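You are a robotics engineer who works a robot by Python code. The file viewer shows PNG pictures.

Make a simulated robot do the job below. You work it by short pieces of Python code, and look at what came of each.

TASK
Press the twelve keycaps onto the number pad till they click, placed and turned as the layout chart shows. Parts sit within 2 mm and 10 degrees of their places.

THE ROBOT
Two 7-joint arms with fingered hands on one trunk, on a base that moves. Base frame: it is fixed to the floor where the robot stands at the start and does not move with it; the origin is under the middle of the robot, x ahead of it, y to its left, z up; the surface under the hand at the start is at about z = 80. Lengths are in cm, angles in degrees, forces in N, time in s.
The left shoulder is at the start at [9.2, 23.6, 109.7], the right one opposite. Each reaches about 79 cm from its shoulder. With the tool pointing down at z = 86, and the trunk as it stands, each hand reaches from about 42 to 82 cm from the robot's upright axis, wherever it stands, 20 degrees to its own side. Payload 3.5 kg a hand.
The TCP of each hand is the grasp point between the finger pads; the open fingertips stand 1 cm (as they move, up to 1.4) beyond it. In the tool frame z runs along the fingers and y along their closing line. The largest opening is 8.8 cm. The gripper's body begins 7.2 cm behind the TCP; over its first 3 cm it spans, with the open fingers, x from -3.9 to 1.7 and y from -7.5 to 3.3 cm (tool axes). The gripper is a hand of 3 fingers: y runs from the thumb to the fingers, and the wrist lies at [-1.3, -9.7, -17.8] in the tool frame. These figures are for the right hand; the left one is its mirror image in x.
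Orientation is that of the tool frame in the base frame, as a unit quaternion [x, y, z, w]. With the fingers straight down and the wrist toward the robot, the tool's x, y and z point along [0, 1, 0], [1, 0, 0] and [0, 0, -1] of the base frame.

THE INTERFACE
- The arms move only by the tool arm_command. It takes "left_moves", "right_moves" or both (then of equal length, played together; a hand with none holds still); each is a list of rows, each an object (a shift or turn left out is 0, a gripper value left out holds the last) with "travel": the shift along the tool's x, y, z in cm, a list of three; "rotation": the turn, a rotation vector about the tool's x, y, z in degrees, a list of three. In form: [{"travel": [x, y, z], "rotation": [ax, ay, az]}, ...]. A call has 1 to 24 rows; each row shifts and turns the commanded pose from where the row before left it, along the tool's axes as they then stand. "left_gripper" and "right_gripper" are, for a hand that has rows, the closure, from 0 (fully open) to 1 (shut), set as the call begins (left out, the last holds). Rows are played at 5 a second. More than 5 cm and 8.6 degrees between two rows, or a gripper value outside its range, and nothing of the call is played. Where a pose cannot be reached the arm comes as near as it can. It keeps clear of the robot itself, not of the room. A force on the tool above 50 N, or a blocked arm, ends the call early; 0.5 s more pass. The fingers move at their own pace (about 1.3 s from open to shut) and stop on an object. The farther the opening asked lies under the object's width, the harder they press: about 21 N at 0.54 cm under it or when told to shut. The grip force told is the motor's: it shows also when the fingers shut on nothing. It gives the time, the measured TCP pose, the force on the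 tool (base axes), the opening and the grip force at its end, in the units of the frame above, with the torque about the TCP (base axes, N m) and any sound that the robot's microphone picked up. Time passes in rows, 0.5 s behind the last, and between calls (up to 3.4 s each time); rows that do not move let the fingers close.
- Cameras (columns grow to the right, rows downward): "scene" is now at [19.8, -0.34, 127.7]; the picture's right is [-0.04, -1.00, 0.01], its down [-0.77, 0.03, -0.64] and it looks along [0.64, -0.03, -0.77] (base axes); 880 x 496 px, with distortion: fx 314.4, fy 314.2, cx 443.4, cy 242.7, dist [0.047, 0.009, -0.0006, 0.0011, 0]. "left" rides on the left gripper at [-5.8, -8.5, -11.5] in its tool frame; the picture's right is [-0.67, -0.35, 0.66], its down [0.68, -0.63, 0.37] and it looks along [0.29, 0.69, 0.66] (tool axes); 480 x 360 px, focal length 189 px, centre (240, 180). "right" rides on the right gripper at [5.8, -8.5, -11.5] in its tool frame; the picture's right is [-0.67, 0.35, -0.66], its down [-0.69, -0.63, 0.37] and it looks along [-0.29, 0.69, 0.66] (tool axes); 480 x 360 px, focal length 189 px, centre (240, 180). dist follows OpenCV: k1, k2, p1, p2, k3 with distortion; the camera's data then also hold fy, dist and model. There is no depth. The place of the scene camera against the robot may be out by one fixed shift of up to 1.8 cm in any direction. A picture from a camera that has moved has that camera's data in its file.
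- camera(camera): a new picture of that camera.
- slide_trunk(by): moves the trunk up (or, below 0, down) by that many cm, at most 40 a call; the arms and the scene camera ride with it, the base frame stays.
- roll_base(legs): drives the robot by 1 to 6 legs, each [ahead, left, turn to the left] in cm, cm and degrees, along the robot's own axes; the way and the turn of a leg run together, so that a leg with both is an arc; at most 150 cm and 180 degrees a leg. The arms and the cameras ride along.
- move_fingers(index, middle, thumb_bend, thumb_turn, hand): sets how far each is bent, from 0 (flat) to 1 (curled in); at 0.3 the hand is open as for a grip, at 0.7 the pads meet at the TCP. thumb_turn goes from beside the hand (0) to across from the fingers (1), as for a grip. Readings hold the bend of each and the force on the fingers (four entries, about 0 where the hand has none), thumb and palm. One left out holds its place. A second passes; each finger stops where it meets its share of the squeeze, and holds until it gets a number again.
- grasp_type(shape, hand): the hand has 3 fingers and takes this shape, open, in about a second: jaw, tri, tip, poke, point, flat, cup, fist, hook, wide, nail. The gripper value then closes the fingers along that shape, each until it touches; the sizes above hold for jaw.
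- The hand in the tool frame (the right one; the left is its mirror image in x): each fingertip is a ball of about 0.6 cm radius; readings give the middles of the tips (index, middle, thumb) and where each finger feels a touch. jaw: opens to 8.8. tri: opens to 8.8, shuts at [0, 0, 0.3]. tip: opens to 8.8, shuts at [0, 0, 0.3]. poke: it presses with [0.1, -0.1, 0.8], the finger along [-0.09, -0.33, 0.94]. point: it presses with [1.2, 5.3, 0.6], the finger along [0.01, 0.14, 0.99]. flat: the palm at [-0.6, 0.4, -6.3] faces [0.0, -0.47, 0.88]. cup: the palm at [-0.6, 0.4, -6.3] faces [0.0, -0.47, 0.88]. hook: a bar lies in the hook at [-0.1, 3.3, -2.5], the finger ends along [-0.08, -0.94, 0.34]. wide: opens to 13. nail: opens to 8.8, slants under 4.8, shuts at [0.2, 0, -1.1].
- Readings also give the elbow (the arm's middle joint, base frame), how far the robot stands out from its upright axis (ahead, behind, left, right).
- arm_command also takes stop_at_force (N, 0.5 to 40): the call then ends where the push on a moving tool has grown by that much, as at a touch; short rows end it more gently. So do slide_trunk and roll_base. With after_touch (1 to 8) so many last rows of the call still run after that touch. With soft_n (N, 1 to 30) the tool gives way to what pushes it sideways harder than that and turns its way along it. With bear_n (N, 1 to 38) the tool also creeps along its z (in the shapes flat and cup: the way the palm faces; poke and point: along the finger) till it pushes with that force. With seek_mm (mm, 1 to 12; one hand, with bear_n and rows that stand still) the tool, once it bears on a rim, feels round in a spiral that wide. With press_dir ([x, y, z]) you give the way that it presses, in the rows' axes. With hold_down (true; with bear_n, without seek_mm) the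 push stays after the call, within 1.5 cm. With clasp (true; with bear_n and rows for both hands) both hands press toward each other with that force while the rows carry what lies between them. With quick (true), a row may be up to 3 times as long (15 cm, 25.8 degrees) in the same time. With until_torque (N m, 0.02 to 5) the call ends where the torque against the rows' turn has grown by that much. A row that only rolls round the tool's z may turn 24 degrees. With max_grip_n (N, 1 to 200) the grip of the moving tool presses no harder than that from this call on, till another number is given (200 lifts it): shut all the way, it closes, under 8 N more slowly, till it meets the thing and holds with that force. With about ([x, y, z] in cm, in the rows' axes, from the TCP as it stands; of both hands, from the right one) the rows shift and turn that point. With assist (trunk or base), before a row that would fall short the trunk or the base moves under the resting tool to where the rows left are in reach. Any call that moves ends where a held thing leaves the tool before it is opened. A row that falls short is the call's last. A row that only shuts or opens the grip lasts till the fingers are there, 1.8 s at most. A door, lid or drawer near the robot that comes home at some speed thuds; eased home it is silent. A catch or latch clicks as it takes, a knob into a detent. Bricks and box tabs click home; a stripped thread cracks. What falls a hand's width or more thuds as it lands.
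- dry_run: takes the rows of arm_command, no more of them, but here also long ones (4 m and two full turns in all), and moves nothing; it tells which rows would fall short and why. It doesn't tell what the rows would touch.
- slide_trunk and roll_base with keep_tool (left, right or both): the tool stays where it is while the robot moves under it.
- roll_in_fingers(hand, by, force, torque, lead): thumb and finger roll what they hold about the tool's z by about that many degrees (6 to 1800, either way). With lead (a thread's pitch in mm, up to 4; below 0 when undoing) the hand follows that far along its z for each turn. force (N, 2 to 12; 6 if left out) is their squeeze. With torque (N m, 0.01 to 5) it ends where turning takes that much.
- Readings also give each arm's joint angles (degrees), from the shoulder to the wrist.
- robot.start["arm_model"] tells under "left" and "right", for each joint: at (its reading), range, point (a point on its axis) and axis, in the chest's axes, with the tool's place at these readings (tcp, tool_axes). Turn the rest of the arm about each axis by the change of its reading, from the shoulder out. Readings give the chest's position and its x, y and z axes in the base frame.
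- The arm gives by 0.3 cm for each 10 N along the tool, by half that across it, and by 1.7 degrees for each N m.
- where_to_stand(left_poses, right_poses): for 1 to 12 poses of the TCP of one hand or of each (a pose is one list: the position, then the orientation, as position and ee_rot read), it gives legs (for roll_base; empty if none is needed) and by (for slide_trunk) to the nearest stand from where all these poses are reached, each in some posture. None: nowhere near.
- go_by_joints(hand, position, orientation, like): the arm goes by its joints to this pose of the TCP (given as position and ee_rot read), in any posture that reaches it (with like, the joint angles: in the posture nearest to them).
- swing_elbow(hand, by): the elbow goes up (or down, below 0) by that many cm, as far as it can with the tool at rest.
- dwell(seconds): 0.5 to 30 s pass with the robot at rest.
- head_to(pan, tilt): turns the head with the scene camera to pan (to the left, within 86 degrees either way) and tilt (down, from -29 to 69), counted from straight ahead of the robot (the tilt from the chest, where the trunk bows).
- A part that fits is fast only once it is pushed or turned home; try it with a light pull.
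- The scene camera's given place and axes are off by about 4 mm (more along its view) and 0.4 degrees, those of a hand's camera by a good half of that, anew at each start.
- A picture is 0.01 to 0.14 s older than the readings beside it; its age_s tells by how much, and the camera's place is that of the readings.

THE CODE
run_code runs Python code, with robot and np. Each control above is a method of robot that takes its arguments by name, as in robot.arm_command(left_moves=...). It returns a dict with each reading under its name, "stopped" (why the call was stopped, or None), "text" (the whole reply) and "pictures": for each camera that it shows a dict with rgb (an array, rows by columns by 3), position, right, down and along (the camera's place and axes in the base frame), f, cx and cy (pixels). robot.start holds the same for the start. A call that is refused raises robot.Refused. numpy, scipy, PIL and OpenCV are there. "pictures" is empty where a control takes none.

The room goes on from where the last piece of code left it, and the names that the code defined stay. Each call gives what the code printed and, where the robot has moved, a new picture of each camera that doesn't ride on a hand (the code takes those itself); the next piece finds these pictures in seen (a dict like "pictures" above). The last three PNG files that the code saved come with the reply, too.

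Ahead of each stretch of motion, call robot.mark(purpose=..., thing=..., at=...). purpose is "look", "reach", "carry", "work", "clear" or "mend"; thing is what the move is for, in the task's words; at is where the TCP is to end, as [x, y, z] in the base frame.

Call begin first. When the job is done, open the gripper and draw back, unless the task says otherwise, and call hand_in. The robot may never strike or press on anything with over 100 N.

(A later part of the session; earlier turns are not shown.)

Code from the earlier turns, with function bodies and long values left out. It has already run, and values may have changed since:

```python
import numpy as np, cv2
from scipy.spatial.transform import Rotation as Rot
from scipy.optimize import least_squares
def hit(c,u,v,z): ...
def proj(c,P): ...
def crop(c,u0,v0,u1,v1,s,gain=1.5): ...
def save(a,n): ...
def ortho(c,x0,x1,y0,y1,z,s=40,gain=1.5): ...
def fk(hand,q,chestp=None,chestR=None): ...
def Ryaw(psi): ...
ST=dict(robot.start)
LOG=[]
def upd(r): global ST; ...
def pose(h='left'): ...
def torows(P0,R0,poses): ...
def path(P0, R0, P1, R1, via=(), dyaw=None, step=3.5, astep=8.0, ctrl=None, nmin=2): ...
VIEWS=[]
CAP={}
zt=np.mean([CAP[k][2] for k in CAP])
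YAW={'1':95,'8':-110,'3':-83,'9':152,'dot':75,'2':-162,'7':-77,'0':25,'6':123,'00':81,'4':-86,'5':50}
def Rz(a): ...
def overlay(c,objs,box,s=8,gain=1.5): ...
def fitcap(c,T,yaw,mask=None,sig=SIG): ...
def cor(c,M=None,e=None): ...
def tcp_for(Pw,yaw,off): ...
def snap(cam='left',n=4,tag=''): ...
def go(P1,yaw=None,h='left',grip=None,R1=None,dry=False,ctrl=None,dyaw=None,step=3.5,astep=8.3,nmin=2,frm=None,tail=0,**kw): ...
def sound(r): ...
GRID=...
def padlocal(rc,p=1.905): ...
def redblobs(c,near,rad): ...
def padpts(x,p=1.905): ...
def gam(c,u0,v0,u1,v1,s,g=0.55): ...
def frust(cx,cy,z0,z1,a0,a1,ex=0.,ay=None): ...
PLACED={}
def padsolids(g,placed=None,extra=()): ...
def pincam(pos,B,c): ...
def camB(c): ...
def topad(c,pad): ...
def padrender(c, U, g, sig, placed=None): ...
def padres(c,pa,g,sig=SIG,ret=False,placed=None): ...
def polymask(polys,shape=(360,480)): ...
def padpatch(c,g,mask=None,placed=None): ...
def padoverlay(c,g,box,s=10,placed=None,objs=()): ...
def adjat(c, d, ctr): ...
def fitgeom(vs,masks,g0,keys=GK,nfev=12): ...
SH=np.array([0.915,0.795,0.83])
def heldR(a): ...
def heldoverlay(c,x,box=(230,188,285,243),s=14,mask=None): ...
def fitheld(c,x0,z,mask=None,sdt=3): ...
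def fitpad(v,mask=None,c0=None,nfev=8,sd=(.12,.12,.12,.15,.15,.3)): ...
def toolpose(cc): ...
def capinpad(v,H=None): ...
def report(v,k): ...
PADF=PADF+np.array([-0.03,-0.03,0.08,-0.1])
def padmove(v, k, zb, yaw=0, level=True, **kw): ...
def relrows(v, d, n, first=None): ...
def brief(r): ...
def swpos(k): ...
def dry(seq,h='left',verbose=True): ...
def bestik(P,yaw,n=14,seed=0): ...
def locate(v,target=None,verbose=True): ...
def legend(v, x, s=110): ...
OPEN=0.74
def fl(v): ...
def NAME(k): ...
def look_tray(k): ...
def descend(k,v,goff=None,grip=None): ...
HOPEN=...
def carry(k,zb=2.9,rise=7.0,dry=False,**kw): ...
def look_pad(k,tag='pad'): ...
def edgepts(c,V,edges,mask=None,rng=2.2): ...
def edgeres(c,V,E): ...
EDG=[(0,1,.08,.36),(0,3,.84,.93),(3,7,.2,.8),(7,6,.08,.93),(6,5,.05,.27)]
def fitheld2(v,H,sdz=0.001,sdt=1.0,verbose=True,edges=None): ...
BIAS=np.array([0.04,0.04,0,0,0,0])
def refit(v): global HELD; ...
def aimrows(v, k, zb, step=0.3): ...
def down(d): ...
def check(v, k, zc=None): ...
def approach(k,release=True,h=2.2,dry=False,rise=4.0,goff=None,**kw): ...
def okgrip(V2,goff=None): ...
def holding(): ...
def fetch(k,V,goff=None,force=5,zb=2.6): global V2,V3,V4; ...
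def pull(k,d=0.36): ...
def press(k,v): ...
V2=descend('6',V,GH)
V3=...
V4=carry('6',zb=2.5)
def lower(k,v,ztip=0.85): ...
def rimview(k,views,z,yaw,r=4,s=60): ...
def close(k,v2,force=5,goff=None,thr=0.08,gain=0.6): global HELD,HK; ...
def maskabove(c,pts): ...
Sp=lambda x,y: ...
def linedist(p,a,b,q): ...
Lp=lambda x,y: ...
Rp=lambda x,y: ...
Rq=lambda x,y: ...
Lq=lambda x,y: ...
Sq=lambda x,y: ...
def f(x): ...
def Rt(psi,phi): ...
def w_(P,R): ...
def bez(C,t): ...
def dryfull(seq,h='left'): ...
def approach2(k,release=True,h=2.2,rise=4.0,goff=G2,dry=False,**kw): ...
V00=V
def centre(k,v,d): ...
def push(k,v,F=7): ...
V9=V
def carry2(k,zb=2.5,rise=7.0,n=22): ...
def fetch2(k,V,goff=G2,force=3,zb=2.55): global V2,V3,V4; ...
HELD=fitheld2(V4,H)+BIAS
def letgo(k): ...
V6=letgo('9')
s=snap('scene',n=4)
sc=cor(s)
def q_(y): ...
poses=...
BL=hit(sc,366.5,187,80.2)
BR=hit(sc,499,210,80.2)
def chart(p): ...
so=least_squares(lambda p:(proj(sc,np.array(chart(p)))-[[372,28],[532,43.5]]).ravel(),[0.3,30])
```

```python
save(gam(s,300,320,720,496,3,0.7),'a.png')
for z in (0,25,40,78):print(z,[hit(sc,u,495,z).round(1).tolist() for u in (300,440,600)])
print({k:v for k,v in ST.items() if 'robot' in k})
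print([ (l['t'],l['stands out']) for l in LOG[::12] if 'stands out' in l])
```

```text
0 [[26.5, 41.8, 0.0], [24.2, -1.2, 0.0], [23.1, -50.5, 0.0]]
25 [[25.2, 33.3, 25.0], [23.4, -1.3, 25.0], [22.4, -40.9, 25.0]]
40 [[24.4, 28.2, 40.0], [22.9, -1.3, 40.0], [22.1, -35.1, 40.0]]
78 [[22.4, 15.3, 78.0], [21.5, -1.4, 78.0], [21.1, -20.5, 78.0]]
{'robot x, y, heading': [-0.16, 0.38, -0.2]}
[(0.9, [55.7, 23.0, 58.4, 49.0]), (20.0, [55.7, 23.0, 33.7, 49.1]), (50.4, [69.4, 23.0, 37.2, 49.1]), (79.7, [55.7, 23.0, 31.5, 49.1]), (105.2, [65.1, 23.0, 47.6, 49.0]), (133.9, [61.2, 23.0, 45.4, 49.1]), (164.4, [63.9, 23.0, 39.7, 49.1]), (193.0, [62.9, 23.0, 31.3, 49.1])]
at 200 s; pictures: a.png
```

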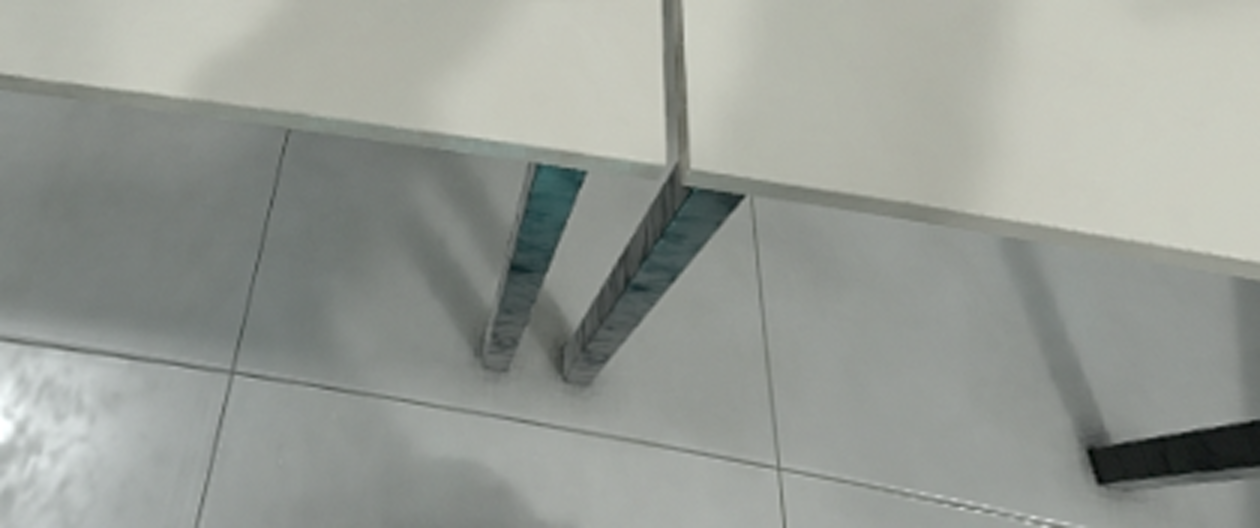

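```python
G8=np.array([0.0,0,0.19])
yaw=YAW['8'];T8=tcp_for(CAP['8'],yaw,G8)+[0,0,2.9];T=T8-[8,0,0];P0,R0=pose()
lead=[(P0+[0,0,0.9],R0)];ps=path(lead[0][0],R0,T,Ryaw(yaw),ctrl=[P0+[0,0,3.0],np.r_[T[:2]-[1,1],P0[2]+1.5]],step=3.2,astep=8.4)
rows=torows(P0,R0,lead+ps)
t=robot.dry_run(left_moves=rows)['text'].split('\nleft fingertips')[0];print(len(rows),t)
if 'every row' in t:
    robot.mark(purpose='reach',thing='keycap 8',at=fl(T8-[0,0,2.9]))
    r=upd(robot.arm_command(left_moves=rows,left_gripper=OPEN));brief(r)
    if r['stopped'] is None and r['left_position'][2]>84.0:
        r=upd(robot.roll_base(legs=[[8,0,0]]));brief(r);print(r['robot x, y, heading'],r['right_position'],r['left_joint angles'],r['left_elbow'])
        V=snap(tag='pre8',n=6);save(crop(V,0,0,480,360,2,1.5),'a.png')
        cc=cor(V);save(overlay(cc,[(CAP[k],Rz(YAW[k]),SH) for k in CAP],(200,120,400,270),5,1.7),'b.png')
```

```text
12 every row is in reach
t 202.4 stop None P [60.01, 10.95, 83.99] F [-0.1, -0.6, -0.1] mean None w 2.01 ff [0.1, 0.1, 0.0, 0.0, 0.1, 0.0] touch None tips [[0.08, 1.66, 0.39], [-0.02, -1.84, 0.26]] []
at 202 s; pictures: scene
```

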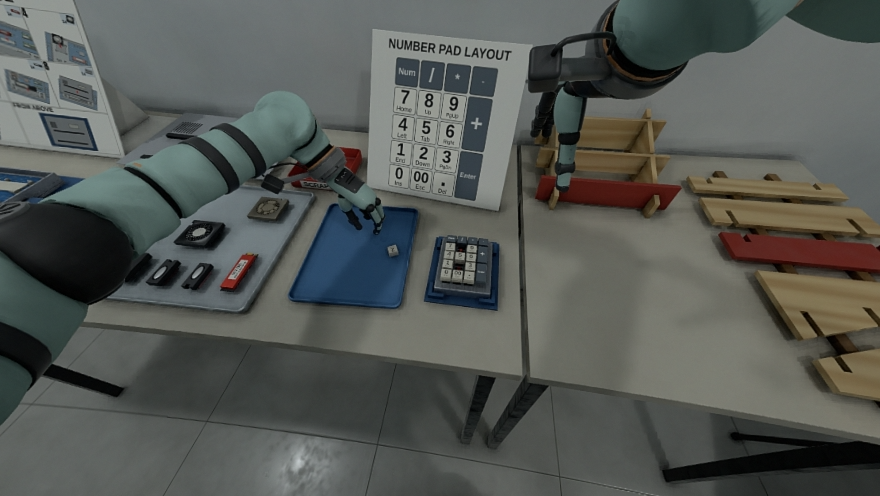

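```python
Vb=snap(tag='before roll',n=6)
r=upd(robot.roll_base(legs=[[8,0,0]]));brief(r);print(r['robot x, y, heading'],r['right_position'],r['left_joint angles'],r['left_elbow'])
V=snap(tag='pre8',n=6);save(crop(V,0,0,480,360,2,1.5),'a.png')
cc=cor(V);save(overlay(cc,[(CAP[k],Rz(YAW[k]),SH) for k in CAP],(200,60,480,270),4,1.7),'b.png')
```

```text
t 204.1 stop None P [68.15, 11.02, 84.06] F [-0.2, 0.2, -0.4] mean None w 2.01 ff [0.0, 0.0, 0.0, 0.0, 0.1, 0.0] touch None tips [[0.08, 1.66, 0.39], [-0.02, -1.84, 0.26]] []
[8.22, -0.3, -0.1] [57.46, -14.44, 106.53] [84.0, 36.5, -63.1, 50.3, 145.7, -98.2, -55.3] [45.77, 31.35, 104.51]
at 204 s; pictures: scene, a.png, b.png
```

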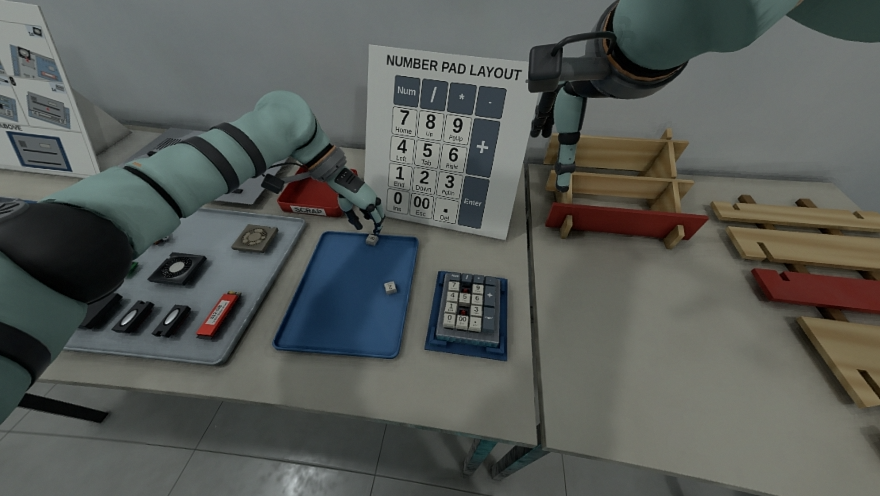

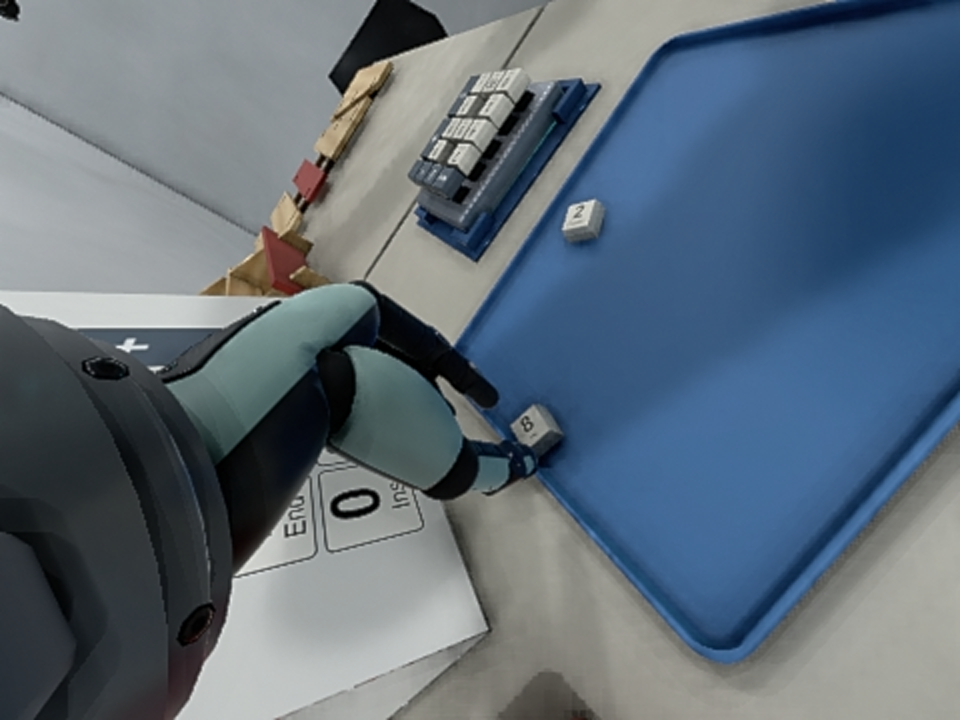

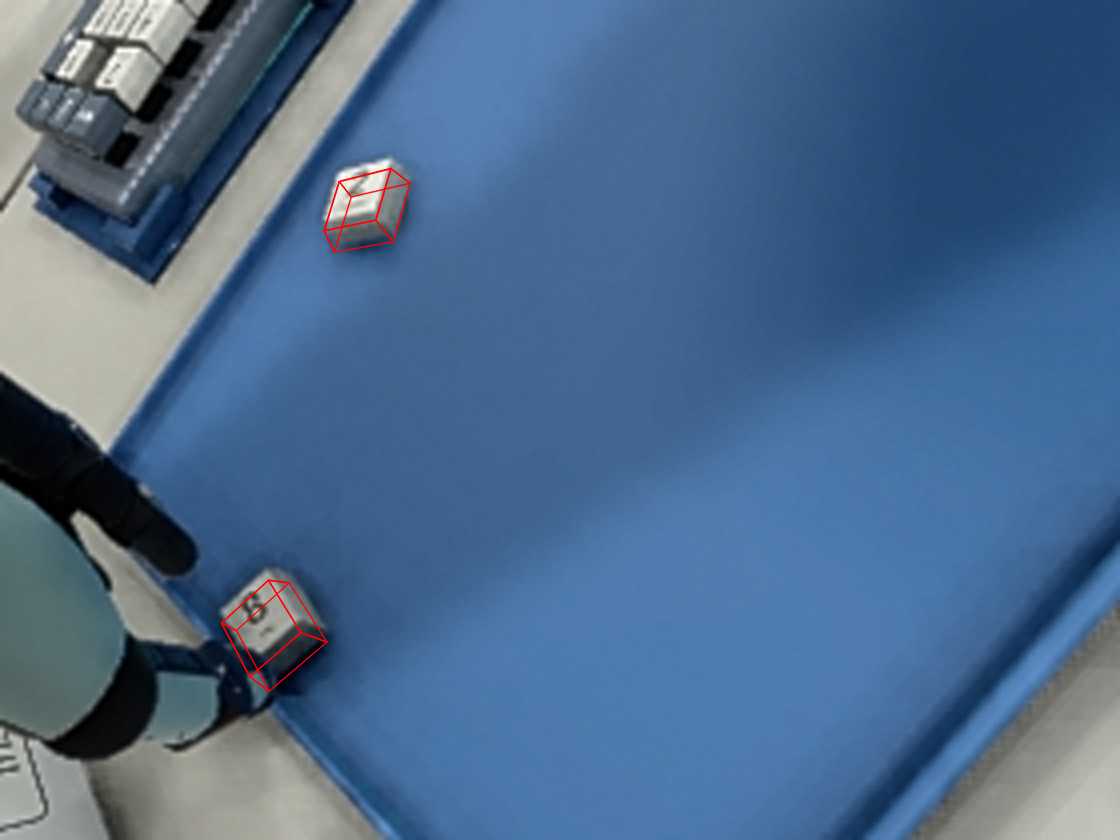

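```python
for nm,v in (('before',Vb),('after',V)):
    cc=cor(v)
    for k in CAP:
        try:
            x,e=fitcap(cc,CAP[k],YAW[k],mask=~HOPEN);print(nm,k,(x-np.r_[CAP[k][:2],YAW[k]]).round(2),round(e,1))
        except Exception as ex:print(nm,k,'-')
    c2,d,e=fitpad(v,sd=(.3,.3,.08,.1,.1,.2));print(nm,'pad: camera shift in pad frame',d.round(2),round(e,2))
s2=snap('scene',n=6)
A=ortho(cor(s),42,64,-14,20,81,10,1.3);B=ortho(cor(s2),42,64,-14,20,81,10,1.3);save(np.hstack([A,B]),'a.png')
for nm,v in (('before',s),('after',s2)):
    x,e=fitcap(cor(v),CAP['2'],YAW['2']);print('scene',nm,(x-np.r_[CAP['2'][:2],YAW['2']]).round(2),round(e,1))
```

```text
before 8 [-0.13 -0.03  0.22] 11.9
before 2 [-0.09 -0.03 -0.05] 6.9
before pad: camera shift in pad frame [ 0.04 -0.25  0.05  0.01 -0.02  0.05] 0.34
after 8 [-0.23 -0.19 -0.35] 7.1
after 2 [-0.29 -0.2  -0.39] 7.6
after pad: camera shift in pad frame [0.26 0.12 0.05 0.06 0.07 0.01] 0.36
scene before [-0.02 -0.05 -0.73] 8.5
scene after [-0.1  -0.02 -0.88] 8.7
at 204 s; pictures: a.png
```

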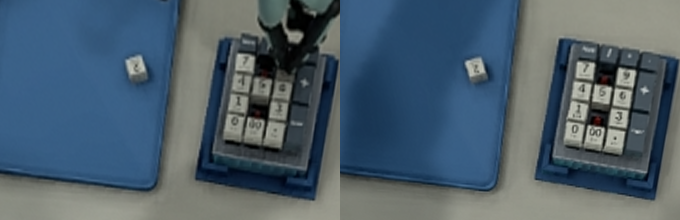

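```python
for k in CAP:CAP[k][:2]+=[-0.15,-0.12]
PADF[:2]+=[-0.15,-0.12]
P,R=locate(V,'8');x=V['tgt'];print(P,x,(R.T@(np.r_[x[:2],zt]-P)).round(2))
cc=cor(V,e=V['e']);im=overlay(cc,[(np.r_[x[:2],zt],Rz(x[2]),SH)],(215,170,305,260),8,1.7);lg=cv2.resize(legend(V,x),(720,720));save(np.hstack([im,lg]),'b.png')
T=tcp_for(np.r_[x[:2],zt],x[2],G8)
r=go(T,x[2],frm=(P,R),ctrl=[np.r_[T[:2],P[2]-.2],T+[0,0,.8]],step=0.75,tail=1,dry=True)
```

```text
used ['2'] e [ 0.07  0.01 -0.05  0.03 -0.05  0.05] rms 0.48
  target 8 shift [ 0.   -0.01 -0.3 ] res 6.8
[68.19575924 11.04899323 84.01668077] [  67.88076528   10.56260968 -111.28693357] [-0.13  0.56  2.58]
6 every row is in reach
left fingertips at the last pose, as now bent (base frame): [[67.1, 9.0, 81.3], [68.5, 10.6, 85.7], [68.4, 12.2, 81.4]]
at 204 s; pictures: scene, b.png
```

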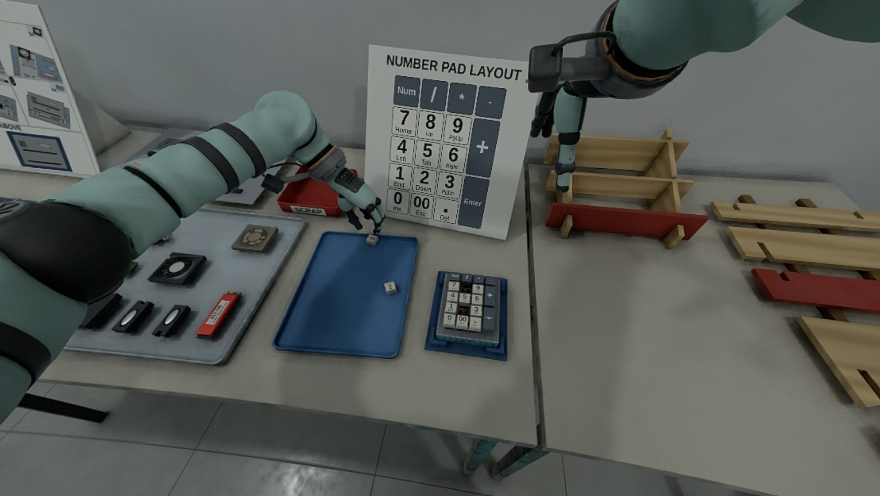

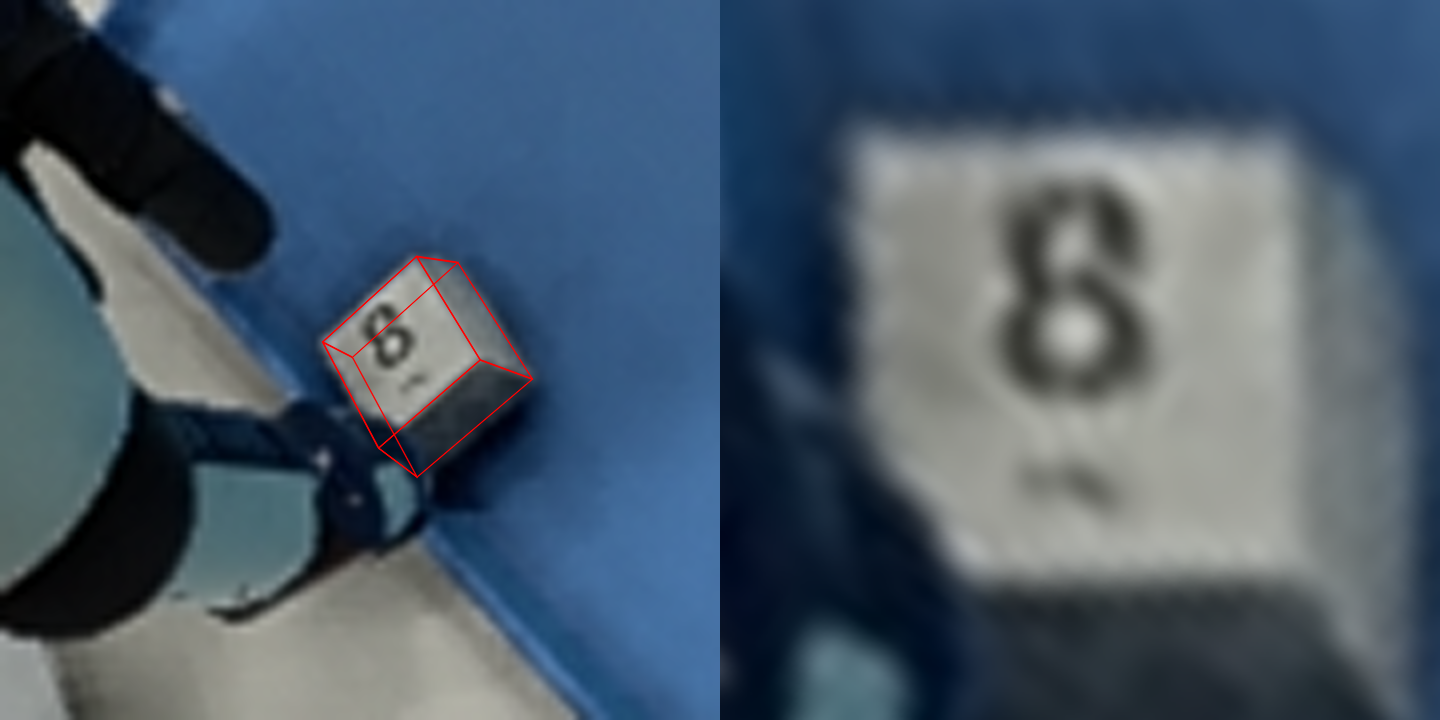

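```python
def fetch3(k,V,goff,force=3,zb=2.55):
    global V2,V3,V4
    V2=descend(k,V,goff)
    if not okgrip(V2,goff) or max(ST['left_finger forces'])>0.5 or abs(ST['left_ft_force'][2])>2:print('NOT OK');save(heldoverlay(V2,np.r_[V2['ct'],0,0,0],s=12),'c.png');return
    V3=close(k,V2,force,goff)
    if not holding() or HELD[2]>0.245:print('NOT HOLDING / HIGH');return
    V4=carry2(k,zb=zb)
    if V4 is not None:refit(V4);report(V4,k)
fetch3('8',V,G8)
```

```text
t 205.4 stop None P [67.77, 10.52, 81.59] F [0.6, 0.6, 0.1] mean None w 2.01 ff [0.0, 0.0, 0.1, 0.1, 0.0, 0.0] touch None tips [[0.08, 1.66, 0.39], [-0.02, -1.84, 0.26]] []
  used ['2'] e [-0.01 -0.03  0.05 -0.04  0.02  0.01] rms 0.36
  target 8 shift [-0.05  0.   -0.46] res 8.0
  cap in tool [ 0.1  -0.07  0.19] yaw err 0.2 tilt [-0.1 -0.2]
t 206.5 stop None P [67.78, 10.52, 81.61] F [-0.6, 0.9, 0.5] mean [-0.06, -0.11, -0.01] w 1.16 ff [3.6, 0.0, 0.1, 0.0, 3.7, 0.0] touch [[-0.01, 0.87, 0.47], None, [-0.02, -0.9, 0.49]] tips [[-0.02, 1.13, 0.31], [0.05, -1.29, 0.34]] []
  used ['2'] e [ 0.  0. -0.  0. -0. -0.] rms 0.03
  z in tool 0.15 expected 0.19
  edge fit [ 0.13  0.02  0.14  0.24 -0.14 -1.21] grow 0.04 {(0, 1): (5, 0.04), (0, 3): (2, -0.01), (3, 7): (4, -0.13), (7, 6): (18, 0.07), (6, 5): (2, -1.28)}
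17 every row is in reach
t 210.1 stop None P [54.33, -6.51, 85.99] F [0.1, -0.7, -0.1] mean None w 1.09 ff [3.8, 0.0, 0.1, 0.1, 3.9, 0.0] touch [[0.01, 0.78, 0.44], None, [-0.03, -0.84, 0.43]] tips [[-0.02, 1.13, 0.31], [0.05, -1.29, 0.34]] []
  pad fit [-0.076  0.047  0.087  0.231  0.187 -0.499] 0.27
cap bottom rel. switch [-0.096 -0.236  2.564] (stem top 1.25) tilt [ 0.3 -0. ] yaw 0.8
  edge fit [ 0.09 -0.05  0.14 -0.23 -0.03  0.41] grow 0.16 {(0, 1): (4, -0.05), (0, 3): (2, 0.39), (3, 7): (4, 0.22), (7, 6): (20, 0.13), (6, 5): (4, 0.36)}
cap bottom rel. switch [-0.166 -0.272  2.564] (stem top 1.25) tilt [ 0.3 -0. ] yaw -0.9
at 210 s; pictures: scene, c.png, a.png, b.png
```

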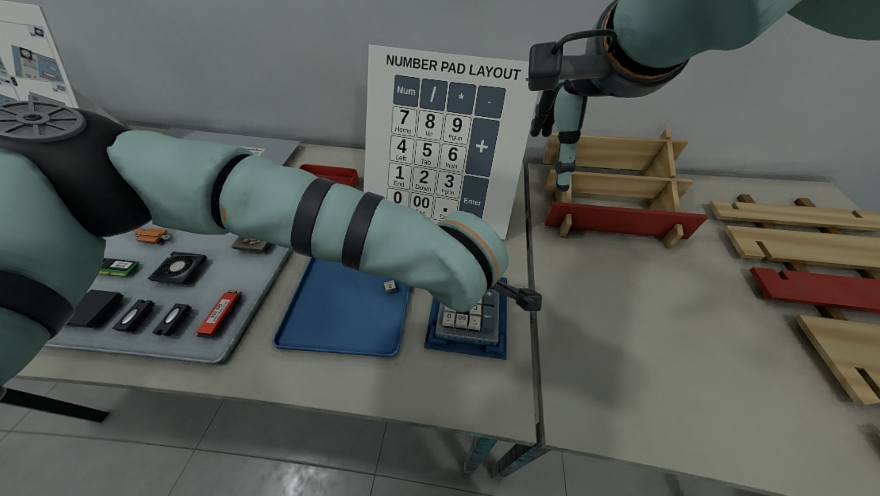

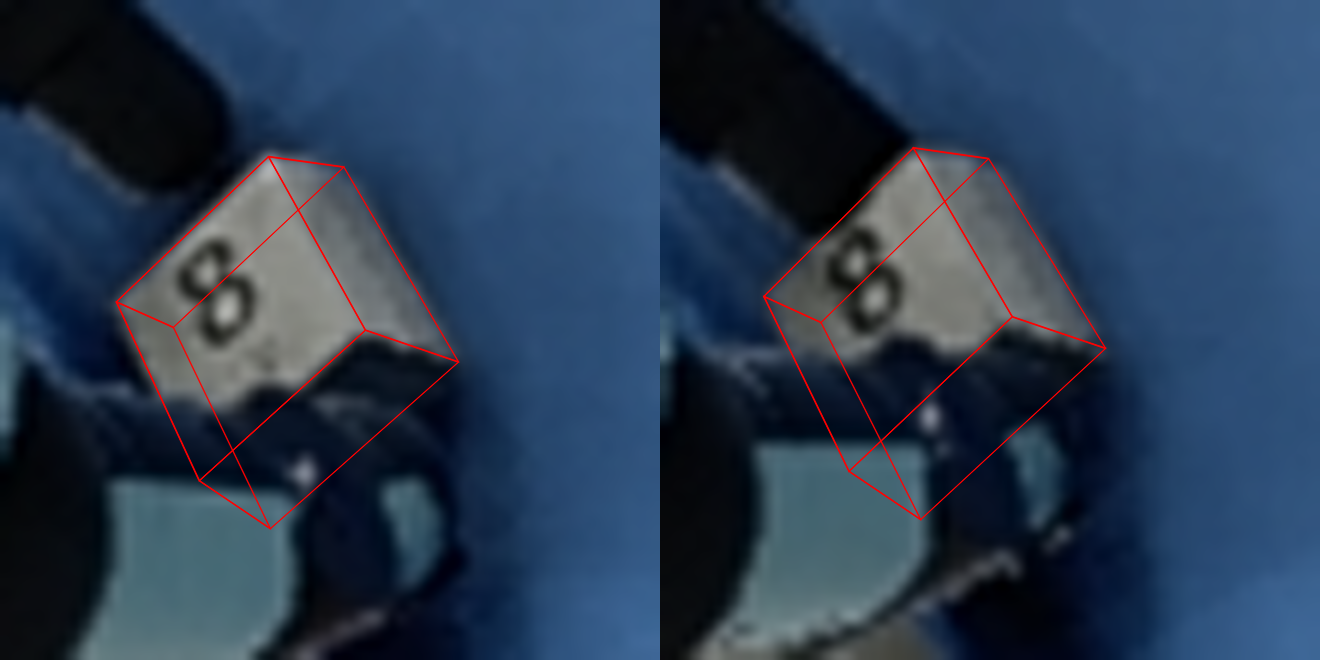

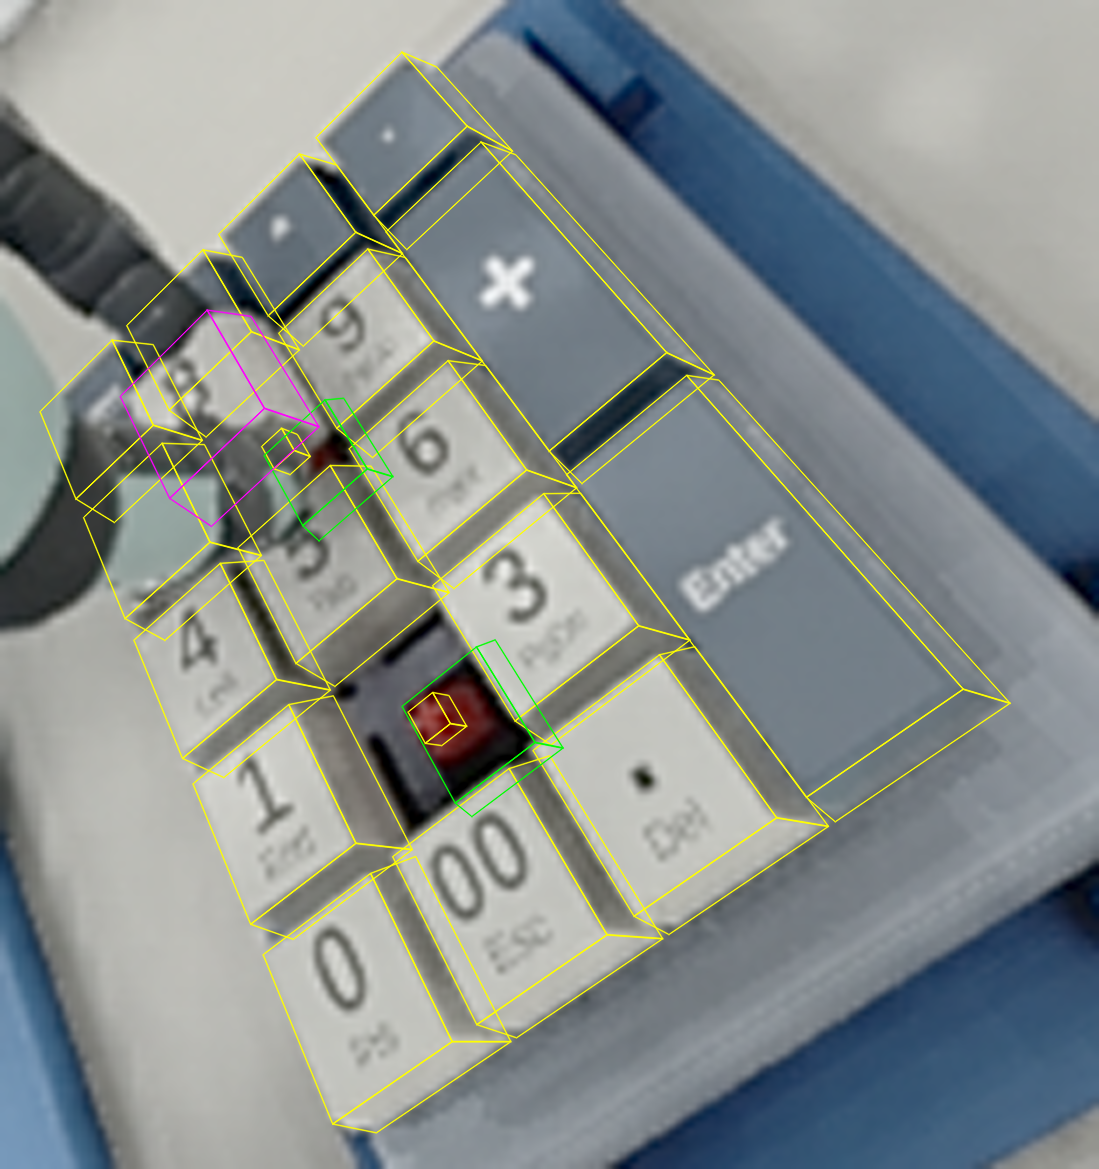

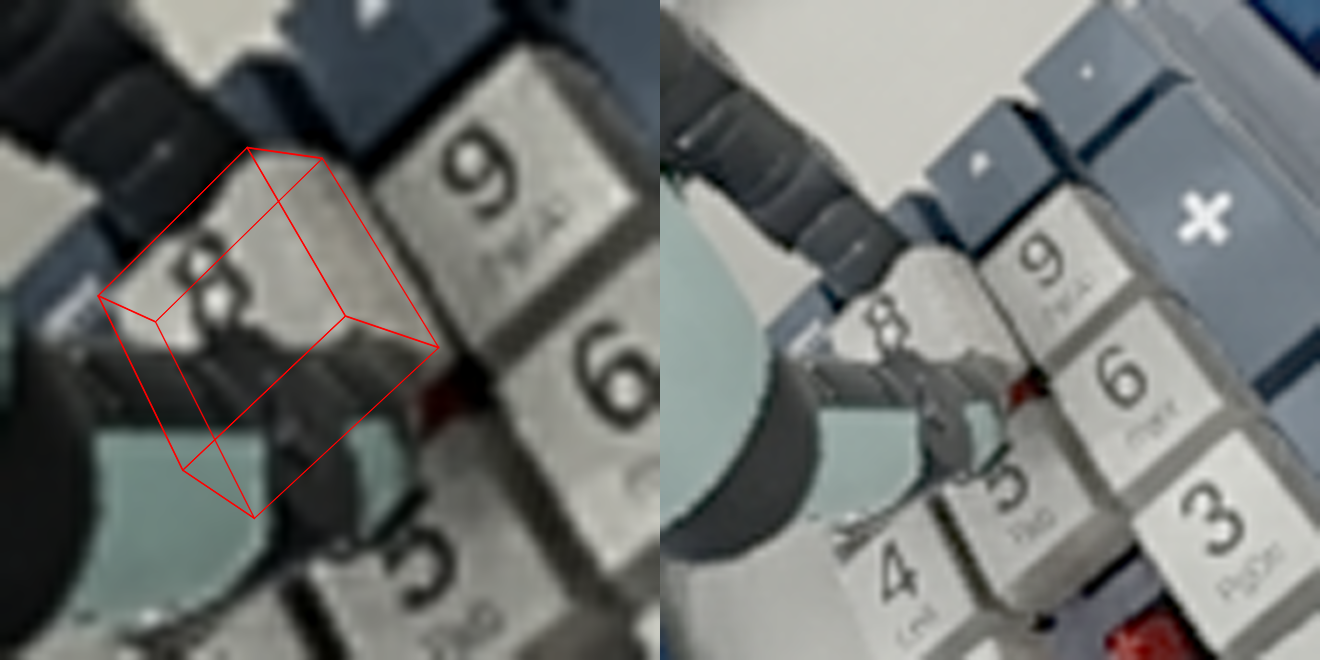

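```python
H=HELD.copy();H[2]=0.17;HELD=fitheld2(V4,H)+BIAS;HELD[3:5]=0;HELD[5]=0
V5=lower('8',V4,0.96)
```

```text
edge fit [ 0.11 -0.03  0.17 -0.28 -0.03  0.5 ] grow 0.17 {(0, 1): (4, -0.01), (0, 3): (2, 0.42), (3, 7): (4, 0.24), (7, 6): (20, 0.15), (6, 5): (4, 0.38)}
  move [ 0.14  0.26 -0.62] [-0.  -0.3  0.4]
t 211.7 stop stopped in row 5 (left hand): the force on the tool changed by as much as was asked; the commanded pose now lies on the row's line, as far along as the tool got P [54.67, -6.2, 85.44] F [-0.5, 0.8, 2.0] mean None w 1.05 ff [3.8, 0.1, 0.0, 0.1, 6.5, 0.1] touch [[-0.05, 0.81, 0.39], None, [-0.17, -1.15, 0.66]] tips [[-0.02, 1.13, 0.31], [0.05, -1.29, 0.34]] []
  pad fit [-0.1  -0.06  0.    0.24  0.25 -0.21] 0.27
cap bottom rel. switch [0.076 0.059 1.97 ] (stem top 1.25) tilt [ 0.  -0.2] yaw 0.3
  edge fit [ 0.08 -0.04  0.17 -0.09 -0.12 -0.73] grow 0.15 {(0, 1): (4, -0.25), (0, 3): (2, 0.46), (3, 7): (4, 0.08), (7, 6): (19, 0.16), (6, 5): (5, 0.22)}
  by edges [0.06 0.03 1.97]
at 212 s; pictures: scene, b.png
```

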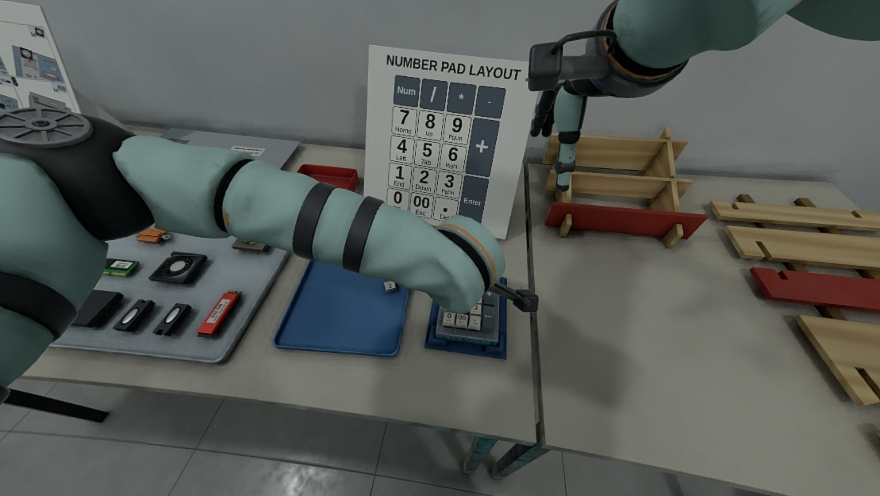

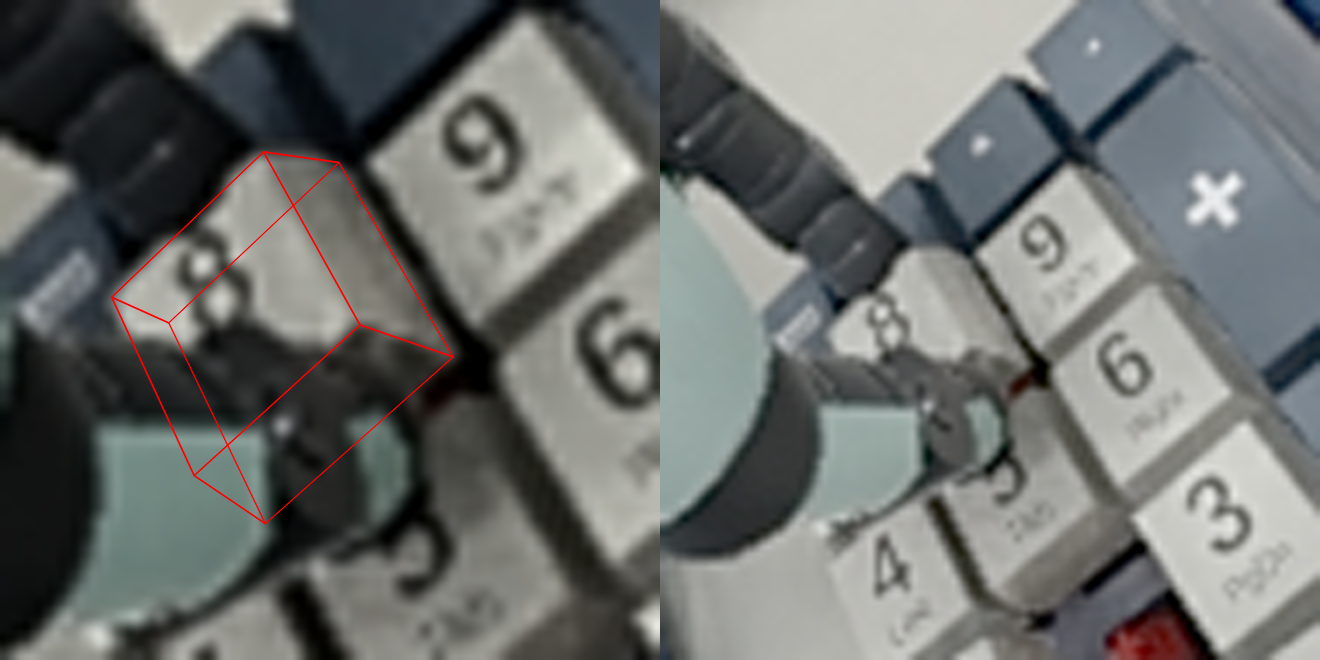

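```python
V5=centre('8',V5,[-0.06,-0.04,0.05])
```

```text
t 212.4 stop None P [54.58, -6.23, 85.41] F [0.4, -0.7, 0.8] mean [-0.04, 0.07, -0.34] w 1.01 ff [3.7, 0.1, 0.0, 0.0, 3.8, 0.0] touch [[-0.09, 0.79, 0.4], None, [-0.06, -0.76, 0.41]] tips [[-0.02, 1.13, 0.31], [-0.16, -1.32, 0.28]] []
cap bottom rel. switch [ 1.020e-01 -1.000e-03  2.012e+00] (stem top 1.25) tilt [-0.1 -0.2] yaw 0.3
  edge fit [ 0.05  0.01  0.17 -0.13  0.05 -1.59] grow 0.07 {(0, 1): (4, -0.26), (0, 3): (2, 0.26), (3, 7): (4, 0.07), (7, 6): (19, 0.02), (6, 5): (4, 0.32)}
  by edges [ 0.14 -0.06  2.01]
at 212 s; pictures: scene, b.png
```

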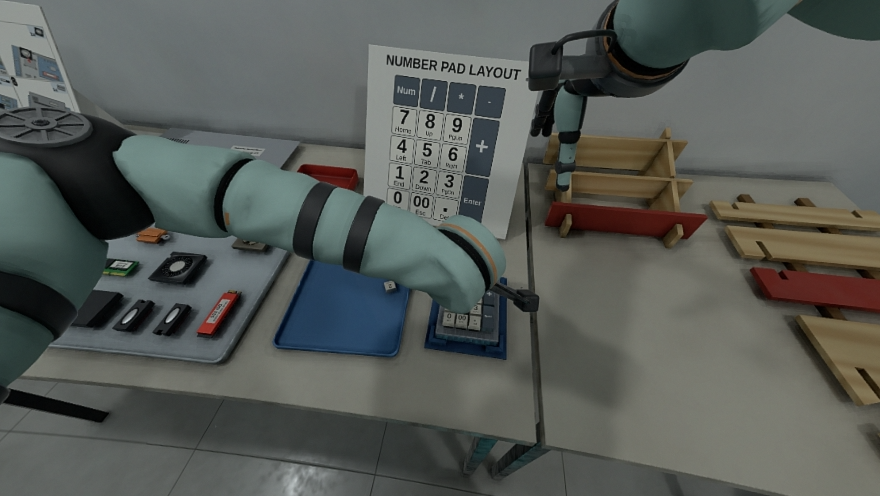

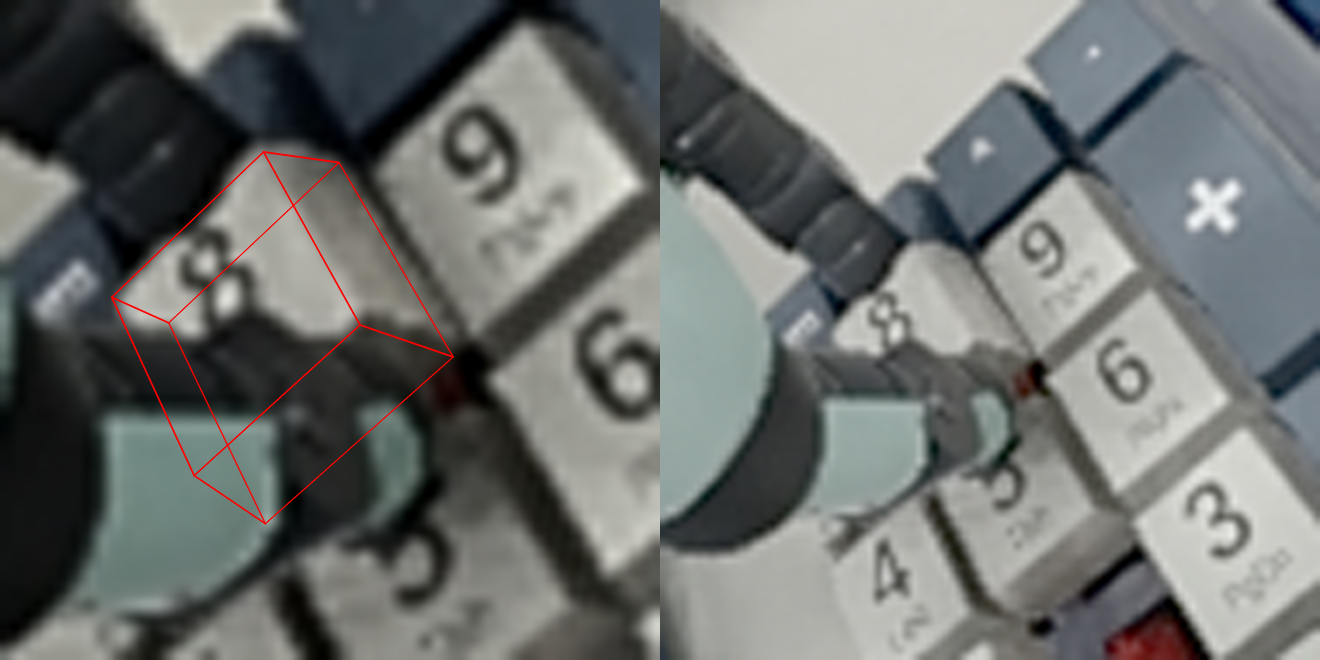

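```python
vs=[V4,VIEWS[-2],VIEWS[-1]];print([v['tag'] for v in vs])
save(np.hstack([gam(v,232,192,278,238,11,0.8) for v in vs]),'a.png')
for v in vs:
    for sdt in (1,6):
        H=fitheld2(v,HELD-BIAS,sdt=sdt)+BIAS;T,Rc,Bm=capinpad(v,H);print('   ->',sdt,(Bm-padlocal(GRID['8'])).round(2),np.degrees(Rc[:2,2]).round(1))
print(EDG)
```

```text
['pad8', 'low8', 'low8']
  edge fit [ 0.11 -0.03  0.17 -0.28 -0.03  0.47] grow 0.17 {(0, 1): (4, -0.01), (0, 3): (2, 0.42), (3, 7): (4, 0.24), (7, 6): (20, 0.15), (6, 5): (4, 0.38)}
   -> 1 [-0.14 -0.26  2.54] [0. 0.]
  edge fit [ 0.12 -0.05  0.17 -2.59 -1.5   1.23] grow 0.14 {(0, 1): (4, -0.08), (0, 3): (2, 0.37), (3, 7): (4, 0.14), (7, 6): (20, 0.13), (6, 5): (4, 0.27)}
   -> 6 [-0.13 -0.27  2.54] [-2.2  1.5]
  edge fit [ 0.08 -0.04  0.17 -0.09 -0.12 -0.73] grow 0.15 {(0, 1): (4, -0.25), (0, 3): (2, 0.46), (3, 7): (4, 0.08), (7, 6): (19, 0.16), (6, 5): (5, 0.22)}
   -> 1 [0.06 0.03 1.97] [-0.1 -0.1]
  edge fit [ 0.1  -0.07  0.17 -1.13 -3.06 -0.35] grow 0.16 {(0, 1): (3, -0.1), (0, 3): (2, 0.4), (3, 7): (4, 0.09), (7, 6): (20, 0.17), (6, 5): (5, 0.2)}
   -> 6 [0.05 0.01 1.97] [-1.1  2.8]
  edge fit [ 0.05  0.01  0.17 -0.13  0.05 -1.59] grow 0.07 {(0, 1): (4, -0.26), (0, 3): (2, 0.26), (3, 7): (4, 0.07), (7, 6): (19, 0.02), (6, 5): (4, 0.32)}
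   -> 1 [ 0.14 -0.06  2.01] [-0.2 -0.2]
  edge fit [ 0.04  0.01  0.17 -1.47  1.39 -1.2 ] grow 0.05 {(0, 1): (4, -0.24), (0, 3): (2, 0.3), (3, 7): (4, -0.0), (7, 6): (20, 0.01), (6, 5): (4, 0.27)}
   -> 6 [ 0.16 -0.05  2.01] [-1.5 -1.6]
[(0, 1, 0.08, 0.36), (0, 3, 0.84, 0.93), (3, 7, 0.2, 0.8), (7, 6, 0.08, 0.93), (6, 5, 0.05, 0.27)]
at 212 s; pictures: a.png
```

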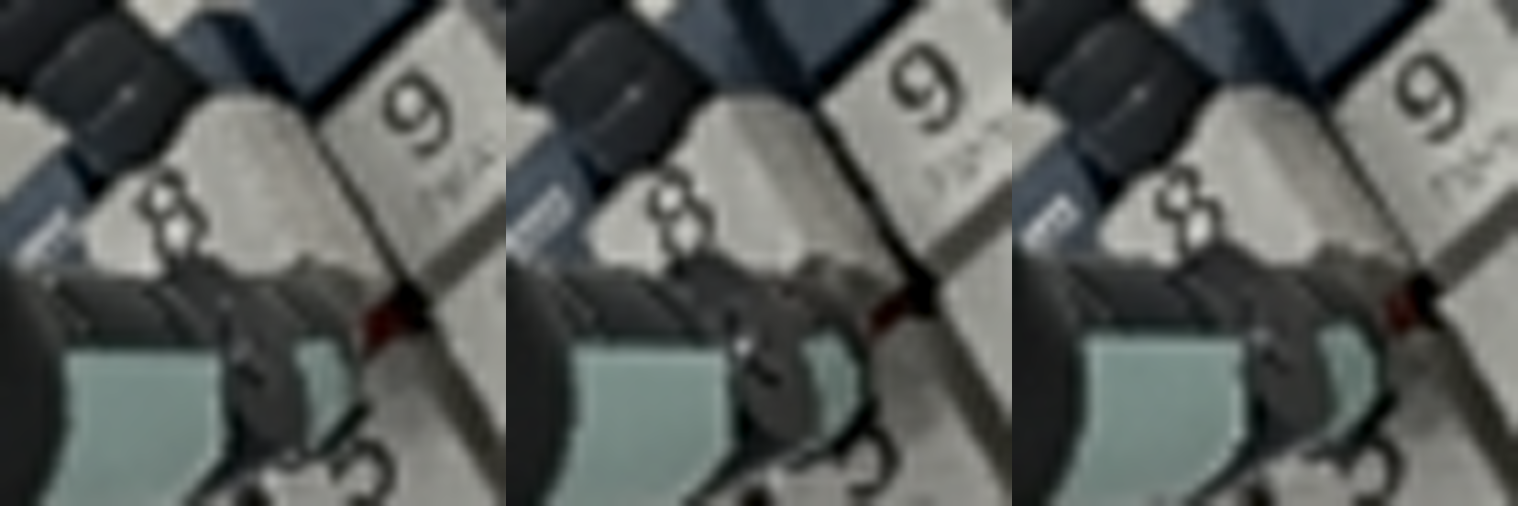

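```python
HELD[:2]=[0.105,0.04];HELD[5]=-1.0
V5=centre('8',V5,[-0.12,0.04,-0.01])
```

```text
t 213.2 stop None P [54.5, -6.2, 85.51] F [-0.1, -0.4, -0.1] mean [-0.06, 0.05, 0.01] w 1.13 ff [3.9, 0.1, 0.0, 0.0, 3.9, 0.0] touch [[-0.03, 0.7, 0.43], None, [0.05, -0.84, 0.41]] tips [[-0.02, 1.13, 0.31], [0.01, -1.26, 0.22]] []
cap bottom rel. switch [-0.05   0.054  2.005] (stem top 1.25) tilt [-0.1 -0.3] yaw 1.3
  edge fit [ 0.08 -0.02  0.17  0.11 -0.13 -0.48] grow 0.16 {(0, 1): (4, 0.05), (0, 3): (2, 0.41), (3, 7): (4, -0.01), (7, 6): (19, 0.19), (6, 5): (4, 0.1)}
  by edges [-0.07  0.07  2.  ]
at 213 s; pictures: scene, b.png
```

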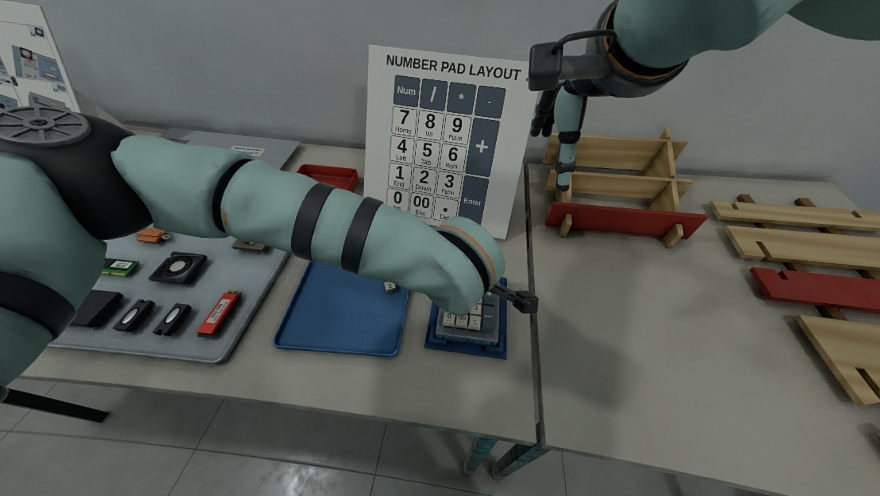

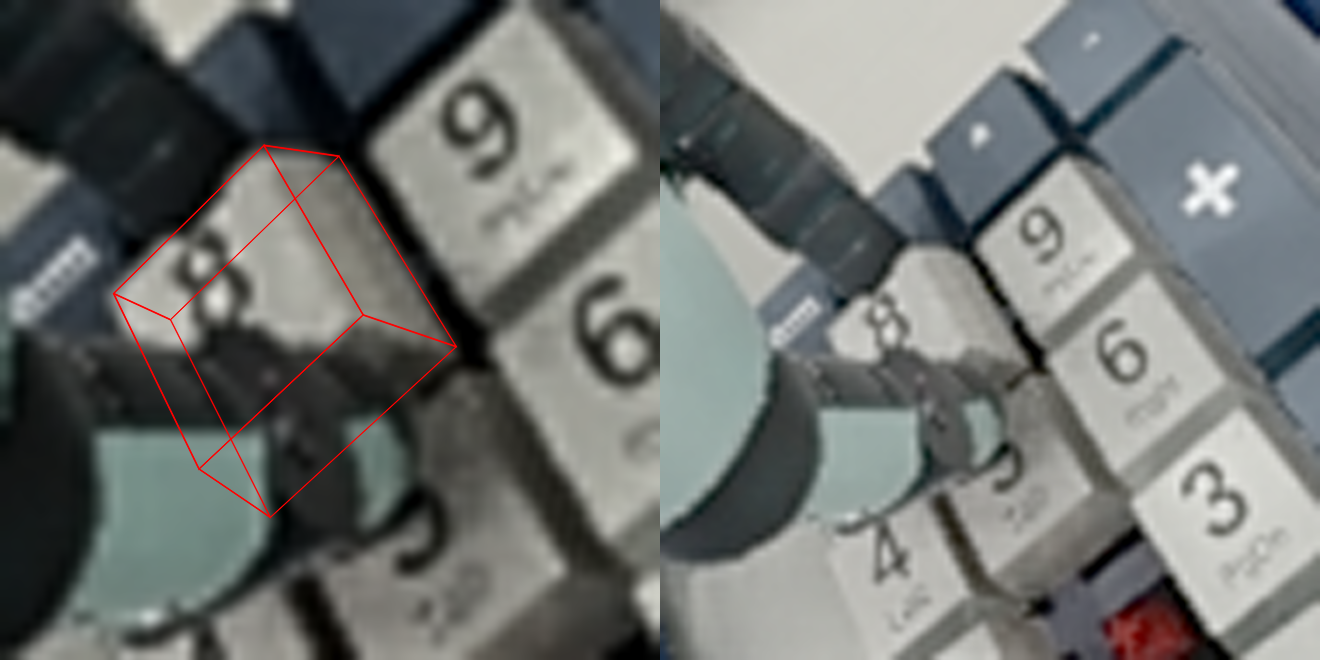

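```python
HELD[:2]=[0.12,0.02];HELD[5]=-0.5
V5=centre('8',V5,[0.05,-0.05,-0.02])
```

```text
t 214.1 stop None P [54.5, -6.18, 85.39] F [0.4, 0.7, -0.7] mean [-0.45, -0.06, 0.14] w 1.13 ff [3.8, 0.0, 0.0, 0.0, 3.9, 0.0] touch [[-0.03, 0.72, 0.47], None, [-0.03, -0.78, 0.4]] tips [[-0.02, 1.13, 0.31], [0.01, -1.26, 0.22]] []
cap bottom rel. switch [3.10e-02 1.00e-03 1.97e+00] (stem top 1.25) tilt [-0.1 -0.2] yaw 0.8
  edge fit [ 0.1  -0.02  0.17 -0.01 -0.08 -0.07] grow 0.15 {(0, 1): (4, 0.17), (0, 3): (2, 0.3), (3, 7): (4, 0.09), (7, 6): (19, 0.16), (6, 5): (4, 0.15)}
  by edges [0.03 0.02 1.97]
at 214 s; pictures: scene, b.png
```

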